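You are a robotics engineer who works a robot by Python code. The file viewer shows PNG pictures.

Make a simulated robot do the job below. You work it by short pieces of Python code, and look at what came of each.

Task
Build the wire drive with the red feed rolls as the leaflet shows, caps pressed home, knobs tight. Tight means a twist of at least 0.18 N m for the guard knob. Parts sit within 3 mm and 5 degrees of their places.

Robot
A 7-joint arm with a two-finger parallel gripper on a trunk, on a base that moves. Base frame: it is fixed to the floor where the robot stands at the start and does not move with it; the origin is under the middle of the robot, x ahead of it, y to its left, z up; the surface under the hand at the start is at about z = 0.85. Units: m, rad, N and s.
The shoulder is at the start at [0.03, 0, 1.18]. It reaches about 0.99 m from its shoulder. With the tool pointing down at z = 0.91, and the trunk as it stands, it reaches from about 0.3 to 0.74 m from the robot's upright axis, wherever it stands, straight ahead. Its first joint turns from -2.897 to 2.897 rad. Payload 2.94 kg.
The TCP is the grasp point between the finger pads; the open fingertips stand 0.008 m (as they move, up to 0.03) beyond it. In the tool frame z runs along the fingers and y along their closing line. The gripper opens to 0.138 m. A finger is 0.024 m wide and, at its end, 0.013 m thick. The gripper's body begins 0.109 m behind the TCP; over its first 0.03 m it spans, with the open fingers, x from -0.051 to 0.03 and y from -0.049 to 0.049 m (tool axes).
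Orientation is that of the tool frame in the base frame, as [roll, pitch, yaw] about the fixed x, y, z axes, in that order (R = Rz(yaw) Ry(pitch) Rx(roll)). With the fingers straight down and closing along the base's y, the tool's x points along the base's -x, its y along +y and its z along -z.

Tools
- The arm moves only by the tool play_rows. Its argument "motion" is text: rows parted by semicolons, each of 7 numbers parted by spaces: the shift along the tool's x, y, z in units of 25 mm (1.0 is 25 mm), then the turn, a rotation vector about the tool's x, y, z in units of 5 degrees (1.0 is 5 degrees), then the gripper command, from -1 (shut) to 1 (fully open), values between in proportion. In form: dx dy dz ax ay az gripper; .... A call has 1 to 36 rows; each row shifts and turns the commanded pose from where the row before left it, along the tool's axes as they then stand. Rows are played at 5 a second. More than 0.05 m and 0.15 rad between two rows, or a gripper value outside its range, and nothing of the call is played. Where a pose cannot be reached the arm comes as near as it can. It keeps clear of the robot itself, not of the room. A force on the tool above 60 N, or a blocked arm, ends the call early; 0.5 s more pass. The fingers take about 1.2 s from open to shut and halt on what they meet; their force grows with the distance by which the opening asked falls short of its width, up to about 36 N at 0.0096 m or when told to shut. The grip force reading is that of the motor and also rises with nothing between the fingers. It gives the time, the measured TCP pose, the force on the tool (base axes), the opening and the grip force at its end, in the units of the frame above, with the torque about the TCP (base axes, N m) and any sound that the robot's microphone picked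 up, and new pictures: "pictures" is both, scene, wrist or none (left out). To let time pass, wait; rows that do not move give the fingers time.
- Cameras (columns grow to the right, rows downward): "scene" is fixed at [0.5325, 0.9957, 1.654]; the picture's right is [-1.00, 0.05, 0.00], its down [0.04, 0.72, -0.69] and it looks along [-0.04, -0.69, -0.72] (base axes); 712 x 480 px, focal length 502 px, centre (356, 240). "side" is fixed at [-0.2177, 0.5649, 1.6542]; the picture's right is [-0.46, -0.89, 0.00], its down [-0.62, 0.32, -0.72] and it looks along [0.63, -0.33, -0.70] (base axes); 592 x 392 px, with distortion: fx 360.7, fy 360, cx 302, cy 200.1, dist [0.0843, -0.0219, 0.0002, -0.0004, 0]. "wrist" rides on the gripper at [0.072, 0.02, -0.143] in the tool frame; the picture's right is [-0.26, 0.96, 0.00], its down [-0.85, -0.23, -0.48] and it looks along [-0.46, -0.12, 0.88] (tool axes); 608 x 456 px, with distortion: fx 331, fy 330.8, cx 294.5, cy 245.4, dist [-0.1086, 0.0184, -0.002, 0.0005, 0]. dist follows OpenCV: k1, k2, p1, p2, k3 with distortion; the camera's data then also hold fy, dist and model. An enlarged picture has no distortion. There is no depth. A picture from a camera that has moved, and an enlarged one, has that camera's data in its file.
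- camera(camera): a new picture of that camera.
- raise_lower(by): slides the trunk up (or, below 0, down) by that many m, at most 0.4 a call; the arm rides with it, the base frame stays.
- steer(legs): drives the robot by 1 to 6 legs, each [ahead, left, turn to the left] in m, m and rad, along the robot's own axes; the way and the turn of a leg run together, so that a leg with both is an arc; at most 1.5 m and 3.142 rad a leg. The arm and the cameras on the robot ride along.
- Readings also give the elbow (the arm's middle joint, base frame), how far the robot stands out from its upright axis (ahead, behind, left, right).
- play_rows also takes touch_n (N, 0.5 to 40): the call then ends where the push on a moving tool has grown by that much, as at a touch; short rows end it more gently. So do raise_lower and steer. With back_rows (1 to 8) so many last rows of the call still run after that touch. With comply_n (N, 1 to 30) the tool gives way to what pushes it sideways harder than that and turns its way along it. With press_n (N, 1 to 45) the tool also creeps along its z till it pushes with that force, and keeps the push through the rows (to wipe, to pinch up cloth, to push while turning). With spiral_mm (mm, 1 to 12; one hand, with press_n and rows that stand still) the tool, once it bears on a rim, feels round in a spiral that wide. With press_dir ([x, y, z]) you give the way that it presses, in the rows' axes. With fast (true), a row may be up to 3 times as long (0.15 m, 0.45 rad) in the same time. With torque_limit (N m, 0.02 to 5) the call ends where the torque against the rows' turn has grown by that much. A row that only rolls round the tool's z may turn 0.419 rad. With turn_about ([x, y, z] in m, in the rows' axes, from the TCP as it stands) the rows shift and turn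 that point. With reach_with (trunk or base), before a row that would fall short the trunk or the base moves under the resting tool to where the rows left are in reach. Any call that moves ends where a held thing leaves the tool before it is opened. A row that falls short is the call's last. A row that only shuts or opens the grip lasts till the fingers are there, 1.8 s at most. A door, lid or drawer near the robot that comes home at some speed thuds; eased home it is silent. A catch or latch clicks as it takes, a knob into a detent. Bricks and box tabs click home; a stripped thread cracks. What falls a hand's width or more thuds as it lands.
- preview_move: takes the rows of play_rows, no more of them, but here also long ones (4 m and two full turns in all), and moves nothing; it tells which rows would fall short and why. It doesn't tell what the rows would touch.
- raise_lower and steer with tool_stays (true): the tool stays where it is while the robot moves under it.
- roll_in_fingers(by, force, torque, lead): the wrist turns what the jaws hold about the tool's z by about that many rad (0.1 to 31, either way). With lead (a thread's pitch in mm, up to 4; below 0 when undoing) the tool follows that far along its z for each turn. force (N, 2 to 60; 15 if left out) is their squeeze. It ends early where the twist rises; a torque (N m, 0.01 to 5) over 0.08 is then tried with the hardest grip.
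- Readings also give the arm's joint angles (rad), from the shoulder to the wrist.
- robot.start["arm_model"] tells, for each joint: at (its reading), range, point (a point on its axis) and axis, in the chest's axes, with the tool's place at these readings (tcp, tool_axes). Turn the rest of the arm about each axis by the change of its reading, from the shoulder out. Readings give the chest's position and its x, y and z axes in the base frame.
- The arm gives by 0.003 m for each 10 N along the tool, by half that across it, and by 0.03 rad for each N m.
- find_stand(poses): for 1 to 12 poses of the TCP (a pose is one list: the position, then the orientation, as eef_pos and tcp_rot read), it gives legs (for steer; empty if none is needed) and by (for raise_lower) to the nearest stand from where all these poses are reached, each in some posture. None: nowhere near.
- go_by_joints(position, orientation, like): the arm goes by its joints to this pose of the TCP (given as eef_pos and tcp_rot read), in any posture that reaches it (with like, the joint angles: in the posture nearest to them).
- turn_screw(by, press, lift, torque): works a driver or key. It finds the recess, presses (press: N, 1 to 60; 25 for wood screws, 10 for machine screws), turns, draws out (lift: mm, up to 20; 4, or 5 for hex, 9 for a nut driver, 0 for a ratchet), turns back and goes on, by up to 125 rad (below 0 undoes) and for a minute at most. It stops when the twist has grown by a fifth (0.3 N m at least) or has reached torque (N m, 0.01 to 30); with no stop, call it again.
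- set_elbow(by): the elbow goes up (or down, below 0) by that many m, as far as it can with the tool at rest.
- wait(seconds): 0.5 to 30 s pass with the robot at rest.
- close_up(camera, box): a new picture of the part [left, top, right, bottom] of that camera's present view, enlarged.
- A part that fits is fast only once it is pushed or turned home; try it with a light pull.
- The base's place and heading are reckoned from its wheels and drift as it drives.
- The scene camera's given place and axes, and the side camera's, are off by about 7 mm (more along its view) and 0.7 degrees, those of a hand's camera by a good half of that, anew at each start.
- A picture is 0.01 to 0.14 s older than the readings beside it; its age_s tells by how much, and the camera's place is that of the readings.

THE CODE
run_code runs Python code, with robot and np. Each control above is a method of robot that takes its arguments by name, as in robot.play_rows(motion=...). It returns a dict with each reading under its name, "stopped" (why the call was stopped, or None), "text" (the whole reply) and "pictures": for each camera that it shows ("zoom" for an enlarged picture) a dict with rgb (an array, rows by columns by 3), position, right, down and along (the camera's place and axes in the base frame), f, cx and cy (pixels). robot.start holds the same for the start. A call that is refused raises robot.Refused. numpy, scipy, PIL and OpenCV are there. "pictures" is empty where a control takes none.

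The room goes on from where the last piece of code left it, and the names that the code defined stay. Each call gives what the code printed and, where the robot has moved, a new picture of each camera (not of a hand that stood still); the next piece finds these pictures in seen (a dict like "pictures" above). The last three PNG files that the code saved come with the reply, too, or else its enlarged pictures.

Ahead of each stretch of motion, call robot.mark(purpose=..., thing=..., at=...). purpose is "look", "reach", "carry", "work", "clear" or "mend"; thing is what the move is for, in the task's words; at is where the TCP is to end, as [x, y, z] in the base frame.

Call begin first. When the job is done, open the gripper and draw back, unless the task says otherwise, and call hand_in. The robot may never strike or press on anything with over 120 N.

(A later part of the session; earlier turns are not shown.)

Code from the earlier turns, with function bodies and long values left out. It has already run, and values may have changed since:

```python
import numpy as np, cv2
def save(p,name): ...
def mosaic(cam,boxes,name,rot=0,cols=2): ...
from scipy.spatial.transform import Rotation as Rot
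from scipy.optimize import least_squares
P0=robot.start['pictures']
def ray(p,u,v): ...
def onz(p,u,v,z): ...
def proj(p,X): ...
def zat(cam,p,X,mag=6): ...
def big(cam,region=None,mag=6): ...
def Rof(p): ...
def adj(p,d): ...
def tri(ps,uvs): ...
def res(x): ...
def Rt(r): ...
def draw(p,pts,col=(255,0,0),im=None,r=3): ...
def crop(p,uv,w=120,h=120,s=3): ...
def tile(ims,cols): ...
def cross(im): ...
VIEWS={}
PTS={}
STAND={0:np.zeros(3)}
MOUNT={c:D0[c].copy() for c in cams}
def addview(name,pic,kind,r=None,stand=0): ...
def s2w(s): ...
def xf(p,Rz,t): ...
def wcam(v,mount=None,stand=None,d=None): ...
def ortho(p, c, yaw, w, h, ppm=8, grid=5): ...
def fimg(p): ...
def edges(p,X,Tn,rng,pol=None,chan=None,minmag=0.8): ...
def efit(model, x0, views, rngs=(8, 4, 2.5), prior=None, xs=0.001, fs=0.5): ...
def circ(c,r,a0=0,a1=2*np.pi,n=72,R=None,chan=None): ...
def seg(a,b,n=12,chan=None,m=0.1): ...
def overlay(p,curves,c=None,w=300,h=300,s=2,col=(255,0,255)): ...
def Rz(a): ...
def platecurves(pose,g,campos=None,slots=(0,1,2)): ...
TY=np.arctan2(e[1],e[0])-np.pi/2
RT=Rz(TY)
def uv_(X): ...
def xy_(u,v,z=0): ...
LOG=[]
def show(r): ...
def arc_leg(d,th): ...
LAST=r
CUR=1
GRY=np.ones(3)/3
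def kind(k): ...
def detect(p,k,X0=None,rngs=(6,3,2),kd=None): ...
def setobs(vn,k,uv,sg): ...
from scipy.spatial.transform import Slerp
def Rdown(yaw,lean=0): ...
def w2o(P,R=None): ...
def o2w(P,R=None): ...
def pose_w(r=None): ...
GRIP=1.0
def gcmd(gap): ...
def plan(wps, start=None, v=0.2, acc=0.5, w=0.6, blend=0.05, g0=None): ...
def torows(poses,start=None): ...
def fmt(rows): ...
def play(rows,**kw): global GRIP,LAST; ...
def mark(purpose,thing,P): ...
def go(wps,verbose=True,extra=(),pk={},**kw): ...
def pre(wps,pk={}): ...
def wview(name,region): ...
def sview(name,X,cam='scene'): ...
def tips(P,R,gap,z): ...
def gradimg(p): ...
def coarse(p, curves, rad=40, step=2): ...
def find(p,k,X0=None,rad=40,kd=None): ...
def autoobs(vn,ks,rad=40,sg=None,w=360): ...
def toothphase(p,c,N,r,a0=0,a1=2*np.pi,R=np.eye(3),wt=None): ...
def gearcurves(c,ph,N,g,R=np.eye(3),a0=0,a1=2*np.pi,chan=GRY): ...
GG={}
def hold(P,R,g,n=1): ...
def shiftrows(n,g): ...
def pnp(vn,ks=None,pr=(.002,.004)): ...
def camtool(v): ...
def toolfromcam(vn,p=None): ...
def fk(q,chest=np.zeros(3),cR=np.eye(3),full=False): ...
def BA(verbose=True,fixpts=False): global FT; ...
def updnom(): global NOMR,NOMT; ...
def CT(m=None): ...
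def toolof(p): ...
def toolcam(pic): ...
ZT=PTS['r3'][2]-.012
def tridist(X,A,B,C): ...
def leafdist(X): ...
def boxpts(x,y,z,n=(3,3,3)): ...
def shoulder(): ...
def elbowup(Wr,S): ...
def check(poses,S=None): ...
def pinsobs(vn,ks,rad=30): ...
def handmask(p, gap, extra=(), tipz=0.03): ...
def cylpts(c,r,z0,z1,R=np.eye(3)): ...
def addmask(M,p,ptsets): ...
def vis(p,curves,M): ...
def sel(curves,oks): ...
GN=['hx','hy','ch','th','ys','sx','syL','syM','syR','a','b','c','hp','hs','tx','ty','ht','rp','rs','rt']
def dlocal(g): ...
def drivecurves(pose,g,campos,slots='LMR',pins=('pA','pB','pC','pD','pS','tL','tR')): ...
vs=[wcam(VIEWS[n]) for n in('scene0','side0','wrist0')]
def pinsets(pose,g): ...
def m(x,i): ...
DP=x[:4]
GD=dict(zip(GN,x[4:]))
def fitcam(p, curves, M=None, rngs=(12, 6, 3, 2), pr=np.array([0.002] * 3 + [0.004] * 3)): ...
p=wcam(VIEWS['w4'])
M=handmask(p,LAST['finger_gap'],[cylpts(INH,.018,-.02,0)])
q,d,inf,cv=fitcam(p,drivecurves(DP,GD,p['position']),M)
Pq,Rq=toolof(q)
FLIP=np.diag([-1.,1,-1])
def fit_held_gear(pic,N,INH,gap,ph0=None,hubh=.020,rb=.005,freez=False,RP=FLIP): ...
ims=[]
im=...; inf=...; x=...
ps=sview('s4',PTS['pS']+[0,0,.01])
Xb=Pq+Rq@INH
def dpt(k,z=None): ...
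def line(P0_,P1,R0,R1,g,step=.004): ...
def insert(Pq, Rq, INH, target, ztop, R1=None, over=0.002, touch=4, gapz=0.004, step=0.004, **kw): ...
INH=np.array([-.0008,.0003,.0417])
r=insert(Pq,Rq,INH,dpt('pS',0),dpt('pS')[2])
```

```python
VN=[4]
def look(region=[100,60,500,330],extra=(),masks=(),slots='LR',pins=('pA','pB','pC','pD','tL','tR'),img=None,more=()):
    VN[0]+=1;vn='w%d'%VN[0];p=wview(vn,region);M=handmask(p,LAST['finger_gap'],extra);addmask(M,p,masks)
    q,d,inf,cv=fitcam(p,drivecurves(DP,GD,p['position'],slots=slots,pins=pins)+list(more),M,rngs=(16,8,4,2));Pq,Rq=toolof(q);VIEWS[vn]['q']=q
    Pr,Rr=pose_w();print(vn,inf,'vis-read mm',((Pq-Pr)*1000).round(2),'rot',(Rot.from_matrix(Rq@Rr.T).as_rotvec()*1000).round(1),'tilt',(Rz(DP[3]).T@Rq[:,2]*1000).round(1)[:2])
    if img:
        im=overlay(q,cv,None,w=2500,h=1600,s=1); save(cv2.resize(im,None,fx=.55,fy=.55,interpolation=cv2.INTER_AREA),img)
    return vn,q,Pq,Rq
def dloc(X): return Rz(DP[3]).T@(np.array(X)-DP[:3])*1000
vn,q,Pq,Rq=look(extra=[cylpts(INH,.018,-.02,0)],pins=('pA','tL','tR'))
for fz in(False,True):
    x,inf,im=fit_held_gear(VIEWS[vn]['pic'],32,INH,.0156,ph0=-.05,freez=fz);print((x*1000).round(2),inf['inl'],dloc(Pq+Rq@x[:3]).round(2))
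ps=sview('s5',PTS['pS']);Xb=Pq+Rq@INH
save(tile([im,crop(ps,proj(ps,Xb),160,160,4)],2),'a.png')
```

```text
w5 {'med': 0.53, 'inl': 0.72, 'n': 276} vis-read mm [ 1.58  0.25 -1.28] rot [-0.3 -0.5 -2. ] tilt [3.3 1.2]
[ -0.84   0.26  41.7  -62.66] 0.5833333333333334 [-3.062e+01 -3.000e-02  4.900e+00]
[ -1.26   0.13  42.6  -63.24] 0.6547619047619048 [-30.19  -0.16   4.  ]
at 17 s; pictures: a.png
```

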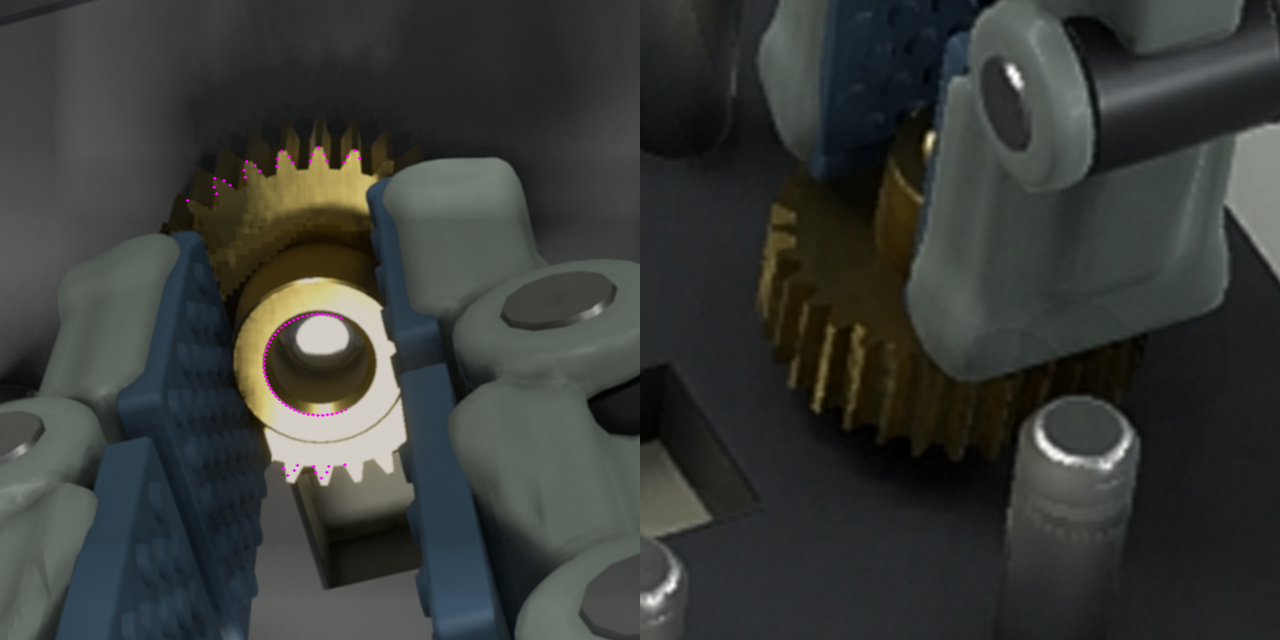

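```python
B=dpt('pS',-.002)-Rq@INH
r=play(torows(line(Pq,np.r_[B[:2],Pq[2]-.002],Rq,Rq,GRIP,.002)+line(np.r_[B[:2],Pq[2]-.002],B,Rq,Rq,GRIP,.002),start=(Pq,Rq)),touch_n=6);show(r)
vn,q,Pq,Rq=look(extra=[cylpts(INH,.018,-.02,0)],pins=('pA','tL','tR'))
for fz in(False,True):
    x,inf,im=fit_held_gear(VIEWS[vn]['pic'],32,INH,.0156,ph0=-.05,freez=fz);print((x*1000).round(2),inf['inl'],dloc(Pq+Rq@x[:3]).round(2))
ps=sview('s5',PTS['pS']);Xb=Pq+Rq@INH
save(tile([im,crop(ps,proj(ps,Xb),160,160,4)],2),'a.png')
```

```text
t 18.3 pos [0.3566 0.2751 0.9477] rot [-3.141e+00  3.000e-03 -2.814e+00] F [2.1, -0.8, 2.3] Tq [-0.01, -0.04, -0.02] gap 0.0156 gf 24.1 stop None
w6 {'med': 0.63, 'inl': 0.75, 'n': 269} vis-read mm [ 0.68 -0.14 -0.8 ] rot [ 0.5 -1.3 -1.6] tilt [ 4.4 -0.5]
[ -0.87   0.25  41.7  -61.76] 0.6395348837209303 [-30.39   0.06   0.58]
[ -1.1    0.18  42.21 -62.17] 0.6744186046511628 [-3.015e+01 -2.000e-02  8.000e-02]
at 18 s; pictures: scene, wrist, side, a.png
```

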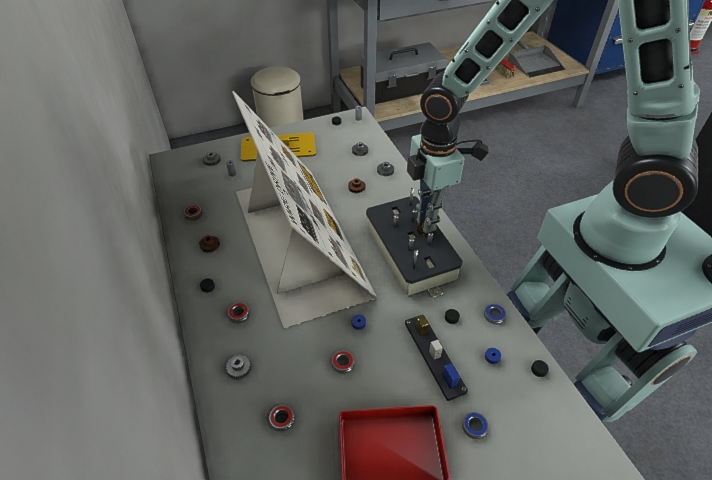

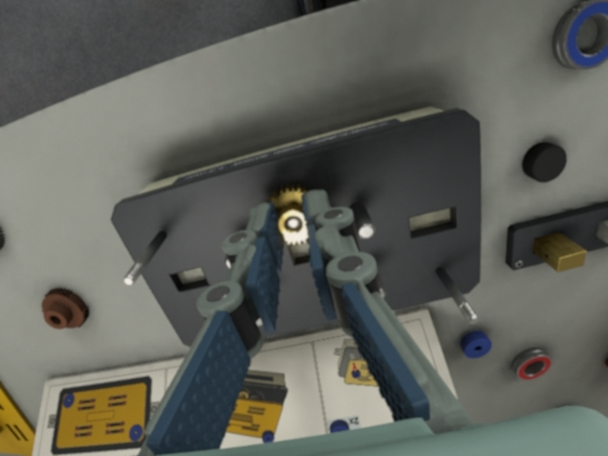

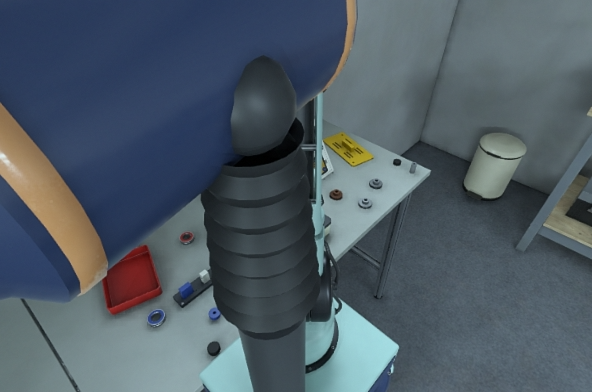

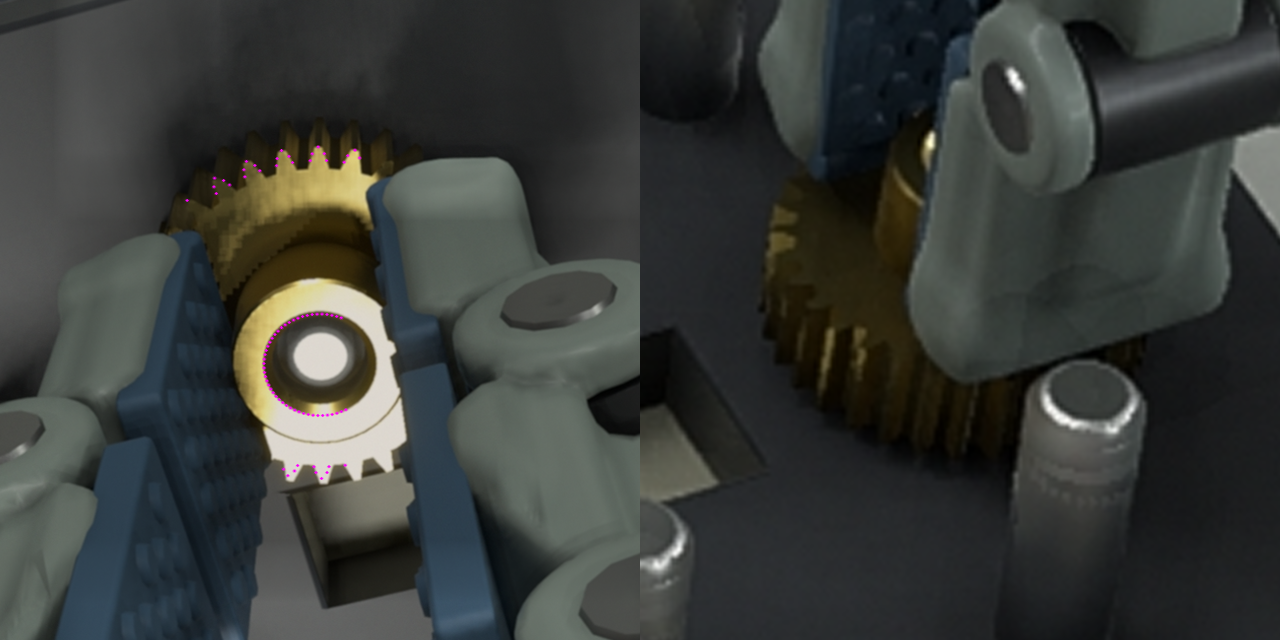

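```python
def run(poses,start,**kw):
    rows=torows(poses,start=start); assert len(rows)<=36,len(rows)
    r=play(rows,**kw);P,R=pose_w();show(r)
    print(' rows',len(rows),'err mm',((P-poses[-1][0])*1000).round(2),'rot err',(Rot.from_matrix(R@poses[-1][1].T).as_rotvec()*1000).round(1),'elbow',uv_(o2w(r['elbow'])[0]).round(3),'J',r['joint angles']);return r
def release(Pq,Rq,gap,thing,up=.06,R1=None):
    mark('clear',thing,Pq+[0,0,up])
    return play([np.r_[np.zeros(6),gcmd(gap)]])
S0=(Pq+[0,0,-.0008],Rq)
G=np.r_[PTS['g4'][:2],ZT+.010+.002+.030];RG=Rdown(TY+.1)
wp=[(np.r_[Pq[:2],1.03],Rq,gcmd(.022)),(xy_(.60,.35,1.03),RG,gcmd(.03)),(xy_(.80,.35,.98),None,gcmd(.04)),(G+[0,0,.06],None,gcmd(.04)),(G,None,gcmd(.036))]
poses=plan(wp,start=S0,g0=gcmd(.022),acc=.35);check(poses)
print(robot.preview_move(motion=fmt(torows(poses,start=S0)))['text'])
r=release(Pq,Rq,.022,'brass gear');show(r)
mark('reach','grey gear',G)
r=run(poses+hold(G,RG,gcmd(.036)),S0)
```

```text
rows 20 clear: hand-leaflet 0.056 forearm-leaflet 0.071 wall 0.026 reach 0.338..0.675
every row is in reach
t 19.2 pos [0.3564 0.2753 0.9475] rot [ 3.138e+00  2.000e-03 -2.814e+00] F [-0.2, 0.4, 0.5] Tq [0.01, -0.01, -0.01] gap 0.0221 gf 0.1 stop None
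t 23.5 pos [0.7258 0.5444 0.89  ] rot [ 3.139e+00 -2.000e-03 -2.712e+00] F [0.9, -0.4, 1.3] Tq [-0.03, 0.0, 0.01] gap 0.0368 gf 0.1 stop None
 rows 21 err mm [-0.7   1.04 -1.29] rot err [1.5 2.9 2.3] elbow [0.538 0.316 1.286] J [0.227, 1.182, 0.169, 0.857, -0.171, 1.117, -0.192]
at 24 s; pictures: scene, wrist, side
```

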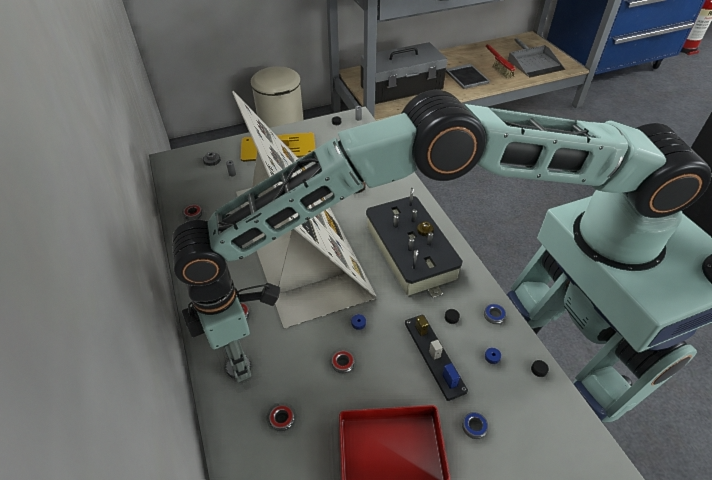

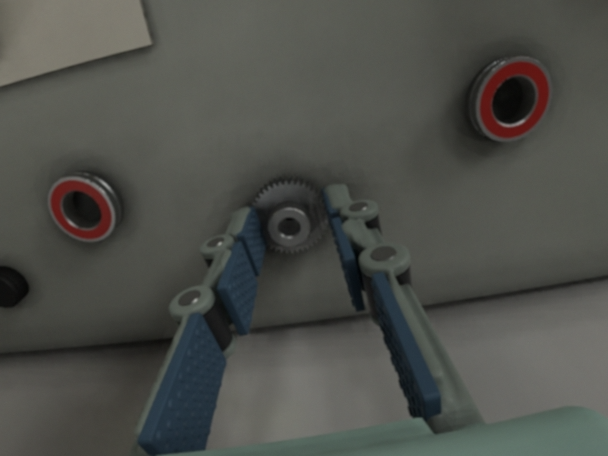

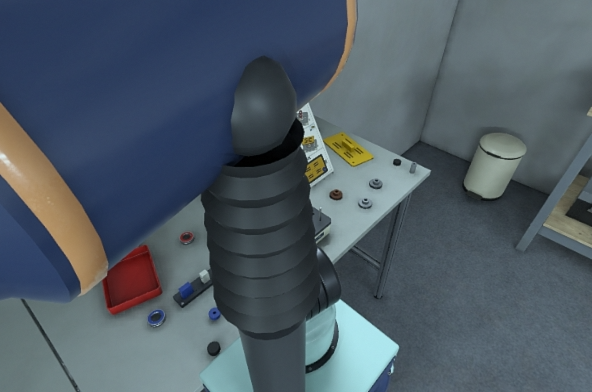

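```python
def looktable(ks,region=[0,0,608,330],w=300):
    VN[0]+=1;vn='w%d'%VN[0];wview(vn,region);ims=autoobs(vn,ks,rad=35,w=w)
    d,f=pnp(vn,pr=(.001,.002));VIEWS[vn]['d']=d;q=wcam(VIEWS[vn]);Pq,Rq=toolof(q);Pr,Rr=pose_w()
    print(vn,'res',np.abs(f).max().round(1),'vis-read',((Pq-Pr)*1000).round(2),'tool z over table %.2f'%((Pq[2]-ZT)*1000),'tilt',(RT.T@Rq[:,2]*1000).round(1)[:2]);return vn,q,Pq,Rq,ims
vn,q,Pq,Rq,ims=looktable(['r4','r2','g4'],[30,40,570,270])
INH=Rq.T@(np.r_[PTS['g4'][:2],ZT]-Pq);print(INH)
for fz in(False,True):
    x,inf,im=fit_held_gear(VIEWS[vn]['pic'],42,INH,LAST['finger_gap'],hubh=.0215,rb=.00605,freez=fz);print((x*1000).round(2),inf['inl'])
def seated_gear(p,k,N,ph0=None,M=None,zf=.010):
    c=dpt(k,zf);r0=N/2000
    ph=toothphase(p,c,N,r0)[0] if ph0 is None else ph0
    m0=lambda x:gearcurves(np.r_[x[:2],c[2]],x[2],N,GG[N],chan=None)
    x0=np.r_[c[:2],ph];oks=vis(p,m0(x0),M) if M is not None else [np.ones(len(m0(x0)[0][0]),bool)]
    x,inf=efit(lambda x,i:sel(m0(x),oks),x0,[p],rngs=(3,2,1.5) if p['cam']=='wrist' else (2,1.2),prior=np.array([.0005,.0005,.05]))
    return x,inf,sel(m0(x),oks)
def zs(X,cam='scene'):
    z=dict(zat(cam,adj(P0[cam],MOUNT[cam]),X));z['cam']=cam;fimg(z);return adj(z,MOUNT[cam])
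ps=zs(dpt('pS',.01));xs,inf,cv=seated_gear(ps,'pS',32);print(dloc(np.r_[xs[:2],DP[2]]),xs[2],inf['inl'])
save(tile([im,overlay(ps,cv,dpt('pS',.01),160,160,4)],2),'a.png')
```

```text
w7 r4 [-0.01 -0.02] [17.92 12.18] 1.0 True
w7 r2 [-0.19 -0.33] [17.91 12.17] 1.0 True
w7 g4 [-0.13 -0.24] [10.92  6.04] 0.58 False
w7 res 0.5 vis-read [-0.66  0.39 -0.55] tool z over table 40.17 tilt [-6.3  4.1]
[-0.0008629  -0.00206154  0.04015147]
[ -0.71  -2.02  40.15 -41.16] 0.9849246231155779
[ -0.86  -2.07  40.49 -41.06] 0.9899497487437185
[-30.03325628   0.43332598   0.        ] 0.08305367273831522 0.8944099378881988
at 24 s; pictures: a.png
```

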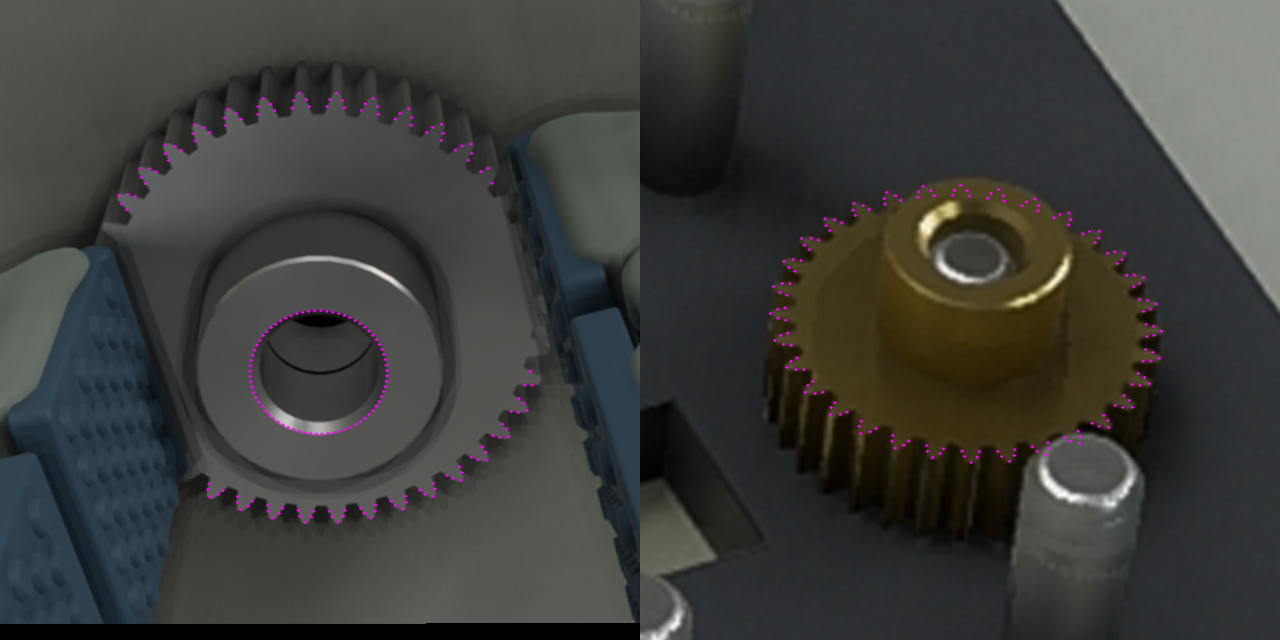

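```python
import re
CMD=[Pq.copy(),Rq.copy()]
def play(rows,**kw):
    global LAST,GRIP
    r=robot.play_rows(motion=fmt(rows),**kw); LAST=r; LOG.append({k:v for k,v in r.items() if k!='pictures'})
    P,R=CMD;n=len(rows);m_=re.search(r'row (\d+)',r['stopped'] or '')
    if m_: n=int(m_.group(1))
    for row in rows[:n]:
        d=R@(np.array(row[:3])*.025);P=P+d;R=R@Rot.from_rotvec(np.radians(np.array(row[3:6])*5)).as_matrix()
    GRIP=float(rows[n-1][6])
    if r['stopped'] or 'press_n' in kw or 'comply_n' in kw:
        Pm,Rm=pose_w()
        if 'press_n' in kw or 'comply_n' in kw or np.linalg.norm(d)<1e-6: P=Pm
        else: e=d/np.linalg.norm(d);P=P+e*((Pm-P)@e)
    CMD[:]=[P,R];return r
def fuse(Pq,Rq,gp=.6,gr=.4):
    P,R=CMD;dr=Rot.from_matrix(Rq@R.T).as_rotvec();print('actual-cmd',((Pq-P)*1000).round(2),(dr*1000).round(1))
    CMD[:]=[P+gp*(Pq-P),Rot.from_rotvec(gr*dr).as_matrix()@R]
c=Pq+Rq@np.array([-.00075,-.00203,.0403]);G=c+[0,0,.0415];RG=Rdown(TY+.1)
r=run([(G,RG,gcmd(.028)),(G,RG,gcmd(.0145))],(Pq,Rq))
vn,q,Pq,Rq,ims=looktable(['r4','r2'],[30,40,570,270]);fuse(Pq,Rq)
INH=Rq.T@(np.r_[PTS['g4'][:2],ZT]-Pq);print(INH)
INH[:2]=0
for fz in(True,False):
    x,inf,im=fit_held_gear(VIEWS[vn]['pic'],42,INH,LAST['finger_gap'],ph0=-.041,hubh=.0215,rb=.00605,freez=fz);print((x*1000).round(2),inf['inl'])
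save(im,'a.png');INH=x[:3];PHH=x[3];RP=Rq.T@Rz(TY+.1);print(Rot.from_matrix(RP@FLIP.T).as_rotvec())
```

```text
t 24.2 pos [0.724  0.5435 0.8903] rot [-3.14   0.006 -2.712] F [-0.2, 0.3, 0.2] Tq [0.05, -0.03, -0.01] gap 0.022 gf 24.6 stop None
 rows 2 err mm [-2.38  0.14 -0.34] rot err [ 1.1 -6.1  2.3] elbow [0.535 0.318 1.288] J [0.229, 1.171, 0.168, 0.876, -0.173, 1.1, -0.192]
w8 r4 [-0.57  0.4 ] [17.99 12.23] 1.0 True
w8 r2 [-0.3 -0.4] [17.94 12.19] 1.0 True
w8 res 0.8 vis-read [ 1.57 -0.16  0.06] tool z over table 41.07 tilt [3.4 1.8]
actual-cmd [-0.81 -0.02 -0.28] [ 2.8 -2.6  2.2]
[-0.00070939 -0.00041543  0.04107511]
[ -0.89   0.22  41.4  -41.71] 0.9490445859872612
[ -0.75   0.26  41.08 -41.36] 0.9235668789808917
[0.00144263 0.00351778 0.00220788]
at 24 s; pictures: scene, wrist, side, a.png
```

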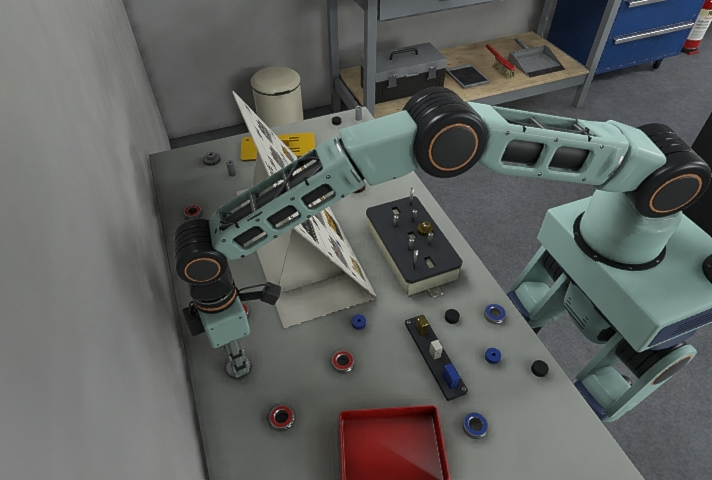

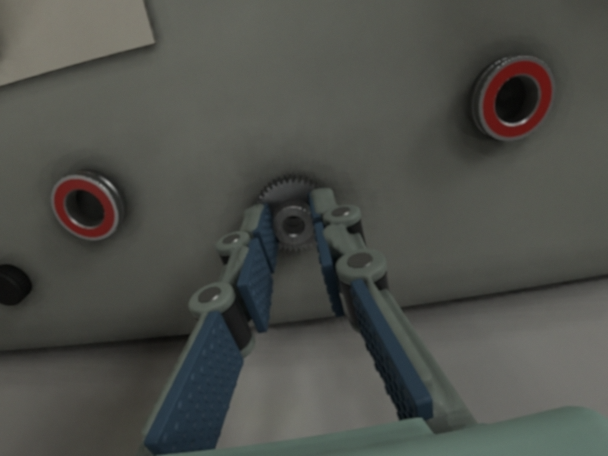

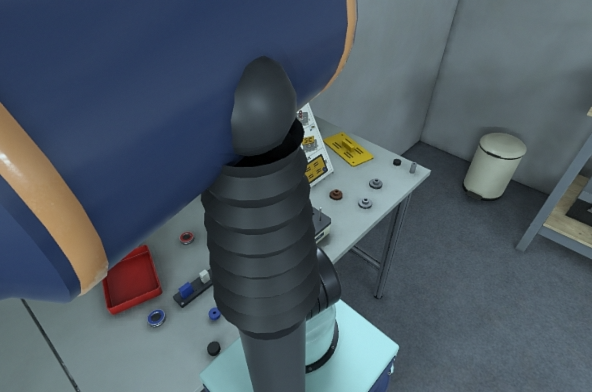

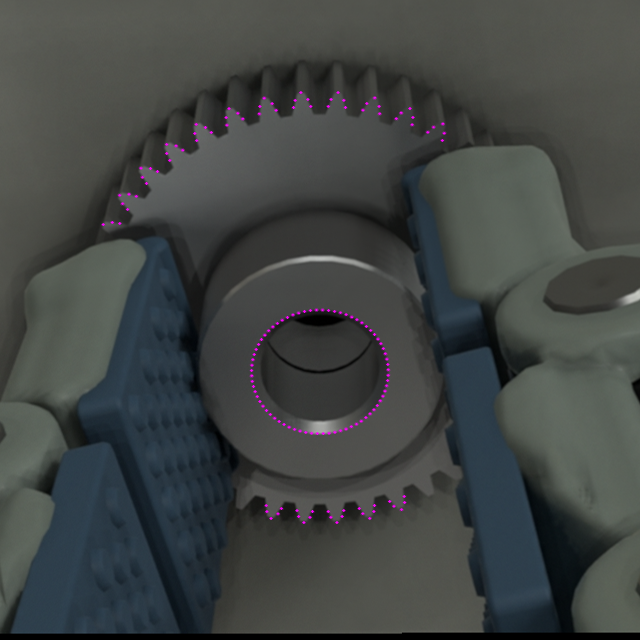

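```python
def wrap(a,p=2*np.pi): return (a+p/2)%p-p/2
def meshyaw(k1,N1,ph1,k2,N2,phh,near):
    d=dpt(k2)-dpt(k1);al=np.arctan2(d[1],d[0]);ph2=(np.pi-N1*(ph1-al))/N2+al+np.pi
    return near+wrap(ph2-phh-near,2*np.pi/N2)
def yawof(R): return np.arctan2(-R[1,0],-R[0,0])
PH={'pS':xs[2]}
yw=meshyaw('pS',32,PH['pS'],'pA',42,PHH,DP[3]+.52);print(yw-DP[3])
INH=np.array([-.0008,.00025,.0412]);RA=Rdown(yw);Hv=dpt('pA')+[0,0,.009]-RA@INH
P=CMD[0]
wp=[(P+xy_(-.005,.01,.05),None,None),(xy_(.78,.36,1.0),None,None),(xy_(.60,.35,1.03),Rdown(TY+.3),None),(np.r_[Hv[:2],1.03],RA,None),(Hv,None,None)]
poses=plan(wp,start=CMD,acc=.35);check(poses)
mark('carry','grey gear',dpt('pA',0)-RA@INH)
r=run(poses,CMD)
PINION=lambda:[cylpts(dpt('pS',0),.018,0,.011),cylpts(dpt('pS',0),.009,0,.021)]
vn,q,Pq,Rq=look([90,0,520,330],extra=[cylpts(INH,.023,-.02,0)],masks=PINION(),img='a.png');fuse(Pq,Rq)
for fz in(True,False):
    x,inf,im=fit_held_gear(VIEWS[vn]['pic'],42,INH,LAST['finger_gap'],ph0=PHH,hubh=.0215,rb=.00605,freez=fz);print((x*1000).round(2),inf['inl'],dloc(Pq+Rq@x[:3]).round(2))
M=handmask(q,LAST['finger_gap'],[cylpts(INH,.0225,-.02,0)]);xs,inf,cv=seated_gear(q,'pS',32,PH['pS'],M);print(dloc(np.r_[xs[:2],DP[2]]),xs[2],inf['inl'])
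save(tile([im,overlay(q,cv,dpt('pS',.01),640,640,1)],2),'b.png')
```

```text
0.5531392507070547
rows 19 clear: hand-leaflet 0.058 forearm-leaflet 0.074 wall 0.027 reach 0.328..0.673
t 28.5 pos [0.3568 0.3117 0.9842] rot [-3.138e+00  2.000e-03 -2.266e+00] F [-0.4, -0.7, -1.7] Tq [-0.05, 0.0, 0.03] gap 0.022 gf 22.0 stop None
 rows 19 err mm [ 1.28  0.03 -0.06] rot err [-0.7 -4.  -2. ] elbow [0.269 0.323 1.53 ] J [0.789, 0.18, 0.073, 2.381, -0.023, 0.576, -1.251]
w9 {'med': 0.77, 'inl': 0.76, 'n': 227} vis-read mm [ 0.63 -0.57 -1.47] rot [-2.5  2.1 -0.9] tilt [ 0.7 -3.7]
actual-cmd [ 1.91 -0.54 -1.53] [-3.3 -1.9 -3. ]
[ -0.93   0.2   41.59 -41.28] 0.9738562091503268 [-19.05  34.57  36.51]
[ -0.76   0.25  41.2  -41.08] 0.934640522875817 [-19.22  34.53  36.9 ]
[-29.96236248   0.47604997   0.        ] 0.08111639274952118 0.9938650306748467
at 28 s; pictures: scene, wrist, side, a.png, b.png
```

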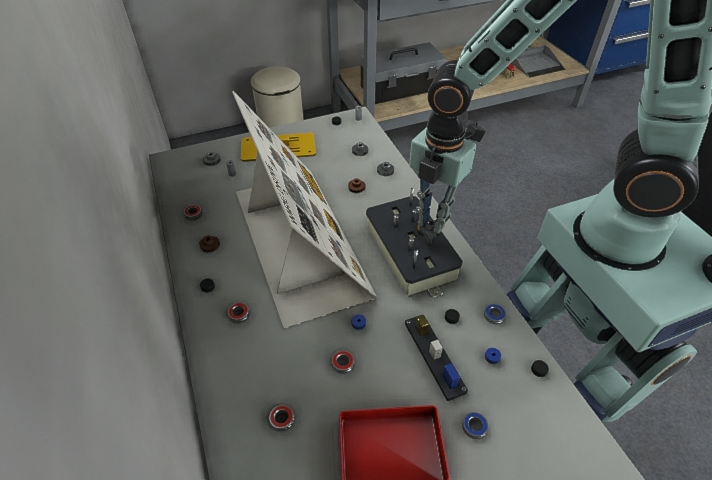

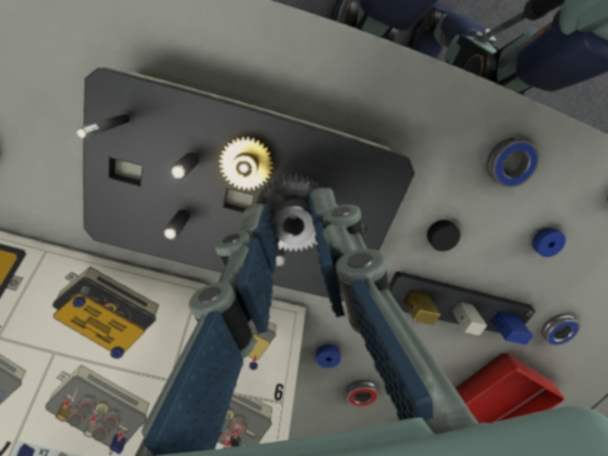

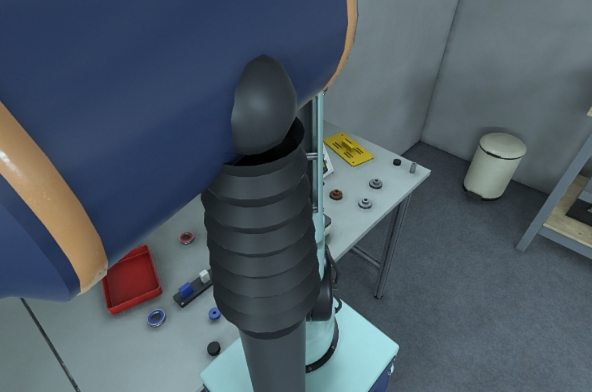

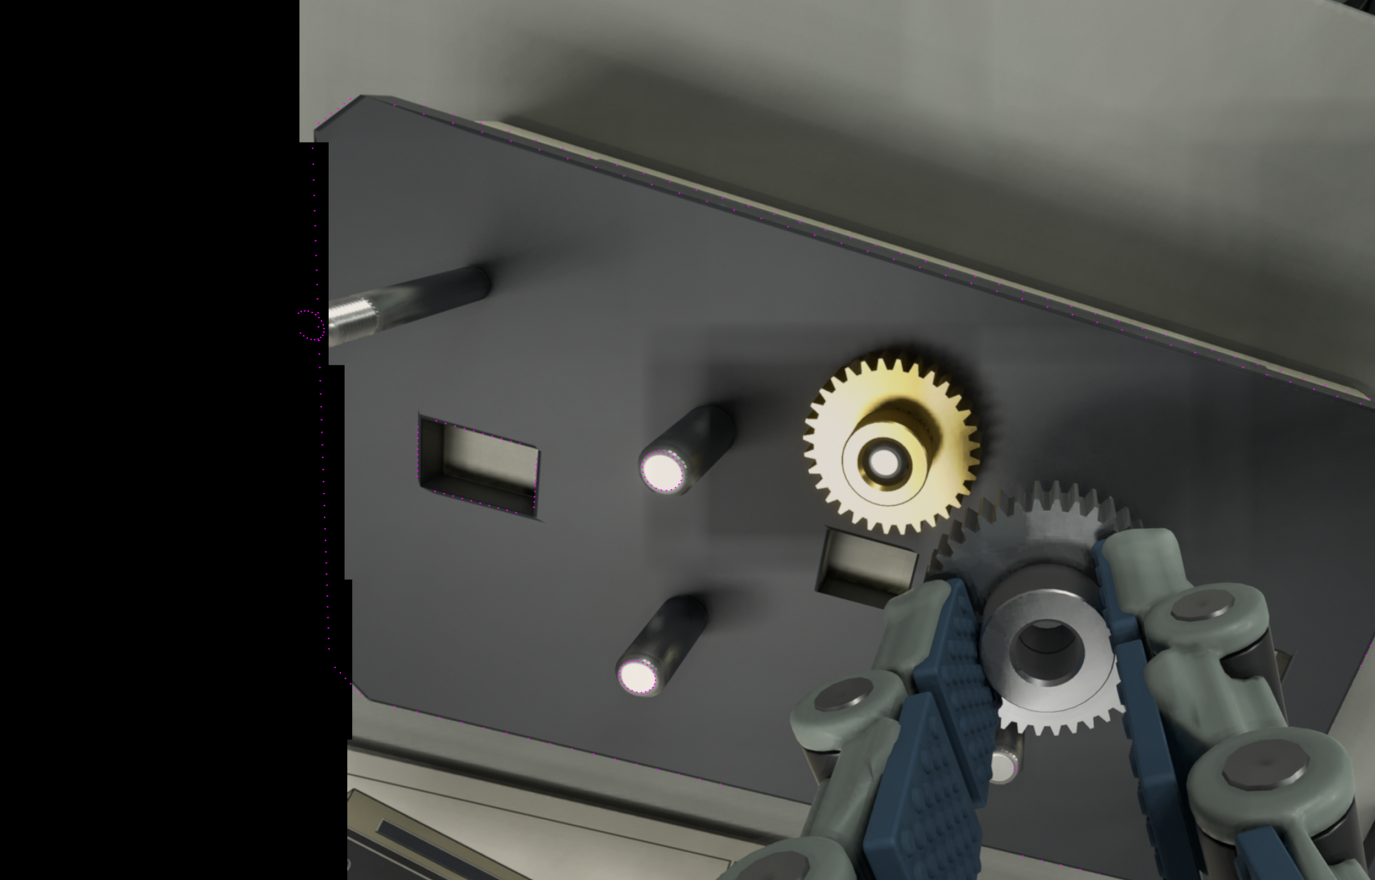

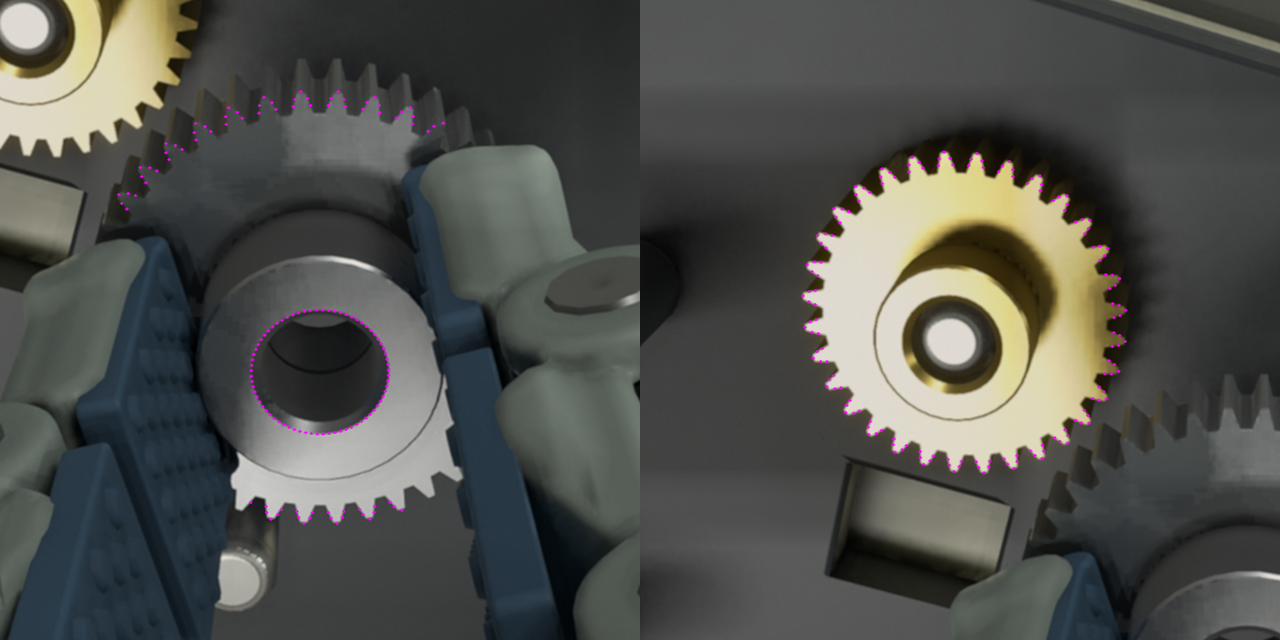

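```python
NV={'w4':(.0156,'LR',('pA','tL','tR'),[cylpts([0,0,.042],.018,-.02,0)],[]),'w5':(.0156,'LR',('pA','tL','tR'),[cylpts([0,0,.042],.018,-.02,0)],[]),'w9':(.022,'LMR',('pB','pC','pD','pS'),[cylpts([0,0,.042],.023,-.02,0)],[])}
VIEWS['w4']['q']=fitcam(wcam(VIEWS['w4']),drivecurves(DP,GD,wcam(VIEWS['w4'])['position']),handmask(VIEWS['w4']['pic'],.0156,NV['w4'][3]))[0]
def jointfit(NV,free):
    global GD
    vs=[VIEWS[n]['q'] for n in NV]+[wcam(VIEWS['wrist0'])];spec=list(NV.values())+[(.138,'LMR',('pA','pB','pC','pD','pS','tL','tR'),[],[])]
    Ms=[addmask(handmask(p,s_[0],s_[3]),p,s_[4]) for p,s_ in zip(vs,spec)]
    cur=lambda g,i:drivecurves(DP,g,vs[i]['position'],slots=spec[i][1],pins=spec[i][2])
    oks=[vis(vs[i],cur(GD,i),Ms[i]) for i in range(len(vs))]
    x=np.r_[[GD[k] for k in free],np.zeros(6*len(vs))];n=len(free);x0=x.copy()
    def un(x): g=dict(GD);g.update(zip(free,x[:n]));return g,[adj(vs[i],x[n+6*i:n+6*i+6]) for i in range(len(vs))]
    for rng in(6,3,2):
        g,ps=un(x);data=[[edges(ps[i],X,T_,rng,chan=ch) for X,T_,ch in sel(cur(g,i),oks[i])] for i in range(len(vs))]
        def res(y):
            g,ps=un(y);r=[]
            for i in range(len(vs)):
                for (X,T_,ch),(e,nn,ok,m_) in zip(sel(cur(g,i),oks[i]),data[i]): r.append(((proj(ps[i],X)-e)*nn).sum(1)[ok])
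            return np.r_[np.concatenate(r),(y-x0)/.002]
        s=least_squares(res,x,loss='cauchy',f_scale=max(.6,rng/4),x_scale=1e-3);x=s.x
    g,ps=un(x);GD=g;print({k:round(float(v*1000),2) for k,v in g.items()},np.median(np.abs(s.fun)),np.mean(np.abs(s.fun)<1.5));print((x[n:].reshape(-1,6)*1000).round(2))
    for nme,p in zip(NV,ps): VIEWS[nme]['q']=p
jointfit(NV,[k for k in GN if k!='hy'])
q=VIEWS['w9']['q'];Pq,Rq=toolof(q);print(dloc(Pq+Rq@INH),(Rz(DP[3]).T@Rq[:,2]*1000).round(1))
xs,inf,cv=seated_gear(q,'pS',32,PH['pS'],M);print(dloc(np.r_[xs[:2],DP[2]]),xs[2],inf['inl'])
for n in('w4','w5'): P_,R_=toolof(VIEWS[n]['q']);print(n,dloc(P_+R_@[-.0009,.00025,.042]))
cv=drivecurves(DP,GD,q['position'])
save(tile([overlay(q,cv,dpt((0,-.08,0)),320,320,3),overlay(q,cv,dpt((-.055,-.10,0)),320,320,3)],2),'a.png')
```

```text
{'hx': 61.87, 'hy': 109.61, 'ch': 8.07, 'th': 9.17, 'ys': 79.95, 'sx': 7.27, 'syL': 14.44, 'syM': 9.79, 'syR': 11.56, 'a': 20.81, 'b': 35.71, 'c': 29.67, 'hp': 29.89, 'hs': 17.63, 'tx': 35.86, 'ty': 81.7, 'ht': 50.41, 'rp': 3.25, 'rs': 2.47, 'rt': 1.98} 0.24519817488829906 0.8973214285714286
[[-0.06  0.53  0.13  1.97  0.31 -0.48]
 [-0.05  0.5   0.13  1.7   0.34 -0.52]
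 [-0.04 -0.46 -0.46 -1.69  0.22 -0.97]
 [-0.14 -0.5   0.48 -1.09  0.27  0.25]]
[-19.49669369  34.445001    37.21285893] [    2.4    -3.5 -1000. ]
[-30.10644288   0.34593501   0.        ] 0.0820130202504726 0.9938650306748467
w4 [-27.99336021   1.41544281  27.78391097]
w5 [-30.36427637  -0.0830489    4.59984478]
at 28 s; pictures: a.png
```

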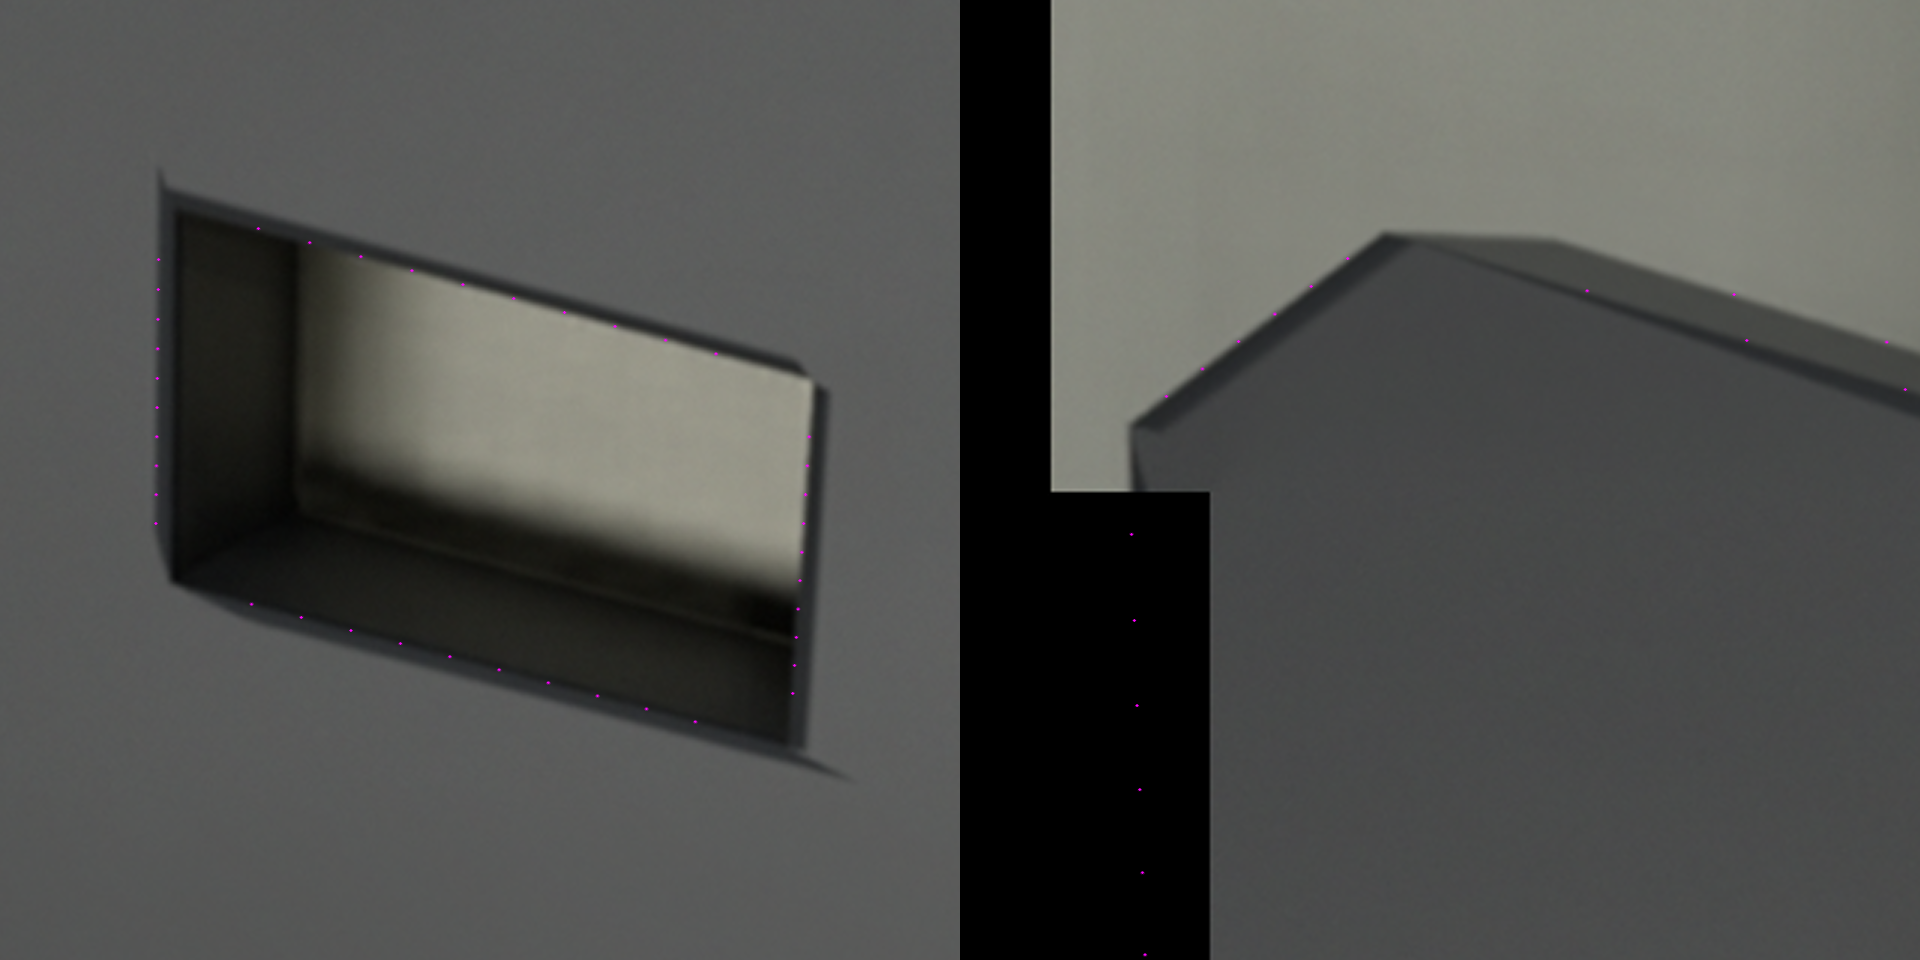

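```python
PH['pS']=xs[2]
yw=meshyaw('pS',32,PH['pS'],'pA',42,-.0412,yawof(Rq));print(yw-yawof(Rq))
INH=np.array([-.00082,.00023,.0413])
r=insert(Pq,Rq,INH,dpt('pA',0),dpt('pA')[2],R1=Rdown(yw),touch=7,over=.0025,gapz=.003)
```

```text
0.0002122553297942975
t 31.1 pos [0.3539 0.3123 0.9446] rot [-3.135  0.004 -2.266] F [1.1, -3.0, 3.5] Tq [0.0, 0.01, 0.0] gap 0.022 gf 21.2 stop None
went down 39.6 of 37.1 mm to seat
at 31 s; pictures: scene, wrist, side
```

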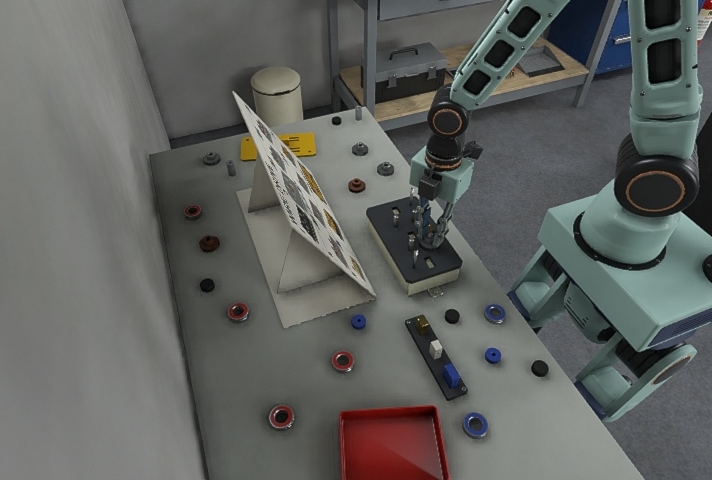

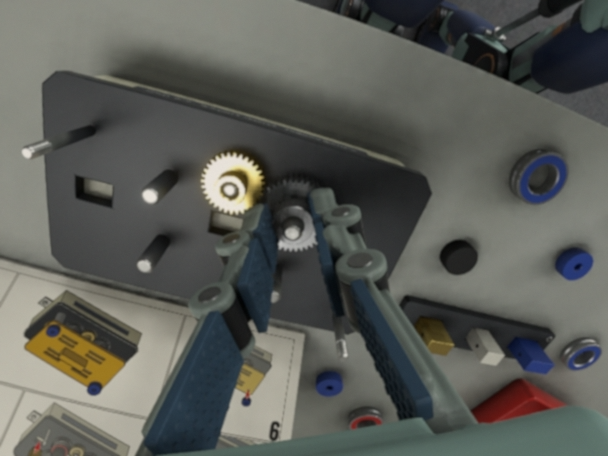

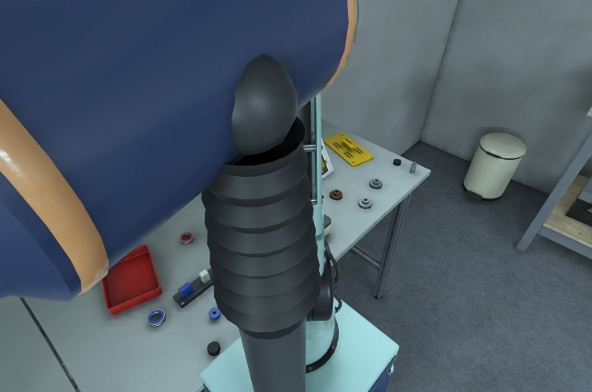

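```python
def driveregion():
    p=adj(seen_w(),MOUNT['wrist']);p=xf(p,*s2w(STAND[CUR]));X=[dpt((a,b,z)) for a in(-.064,.064) for b in(-.112,.112) for z in(0,)]+[dpt('tL'),dpt('tR')]
    uv=proj(p,np.array(X));return [max(0,uv[:,0].min()-12),max(0,uv[:,1].min()-12),min(608,uv[:,0].max()+12),min(400,uv[:,1].max()+12)]
def seen_w(): return robot.camera(camera='wrist')['pictures']['wrist']
vn,q,Pq,Rq=look(driveregion(),extra=[cylpts(INH,.023,-.02,0)],masks=PINION(),pins=('pB','pD','tL','tR'))
print('actual-cmd',((Pq-CMD[0])*1000).round(2),(Rot.from_matrix(Rq@CMD[1].T).as_rotvec()*1000).round(1))
for fz in(True,False):
    x,inf,im=fit_held_gear(VIEWS[vn]['pic'],42,INH,LAST['finger_gap'],ph0=PHH,hubh=.0215,rb=.00605,freez=fz);print((x*1000).round(2),inf['inl'],dloc(Pq+Rq@x[:3]).round(2))
save(crop(q,proj(q,dpt((-.025,.018,.01))),900,700,1),'a.png')
```

```text
w10 {'med': 0.3, 'inl': 0.91, 'n': 281} vis-read mm [ 1.3  -0.22  0.91] rot [-0.4  2.3  0.4] tilt [ 4.6 -3.1]
actual-cmd [0.18 0.01 1.78] [-2.7 -8.1 -0.6]
[ -0.92   0.16  41.64 -43.18] 0.9241379310344827 [-20.69  36.17  -0.75]
[ -0.79   0.2   41.3  -43.33] 0.9172413793103448 [-20.82  36.13  -0.41]
at 31 s; pictures: a.png
```

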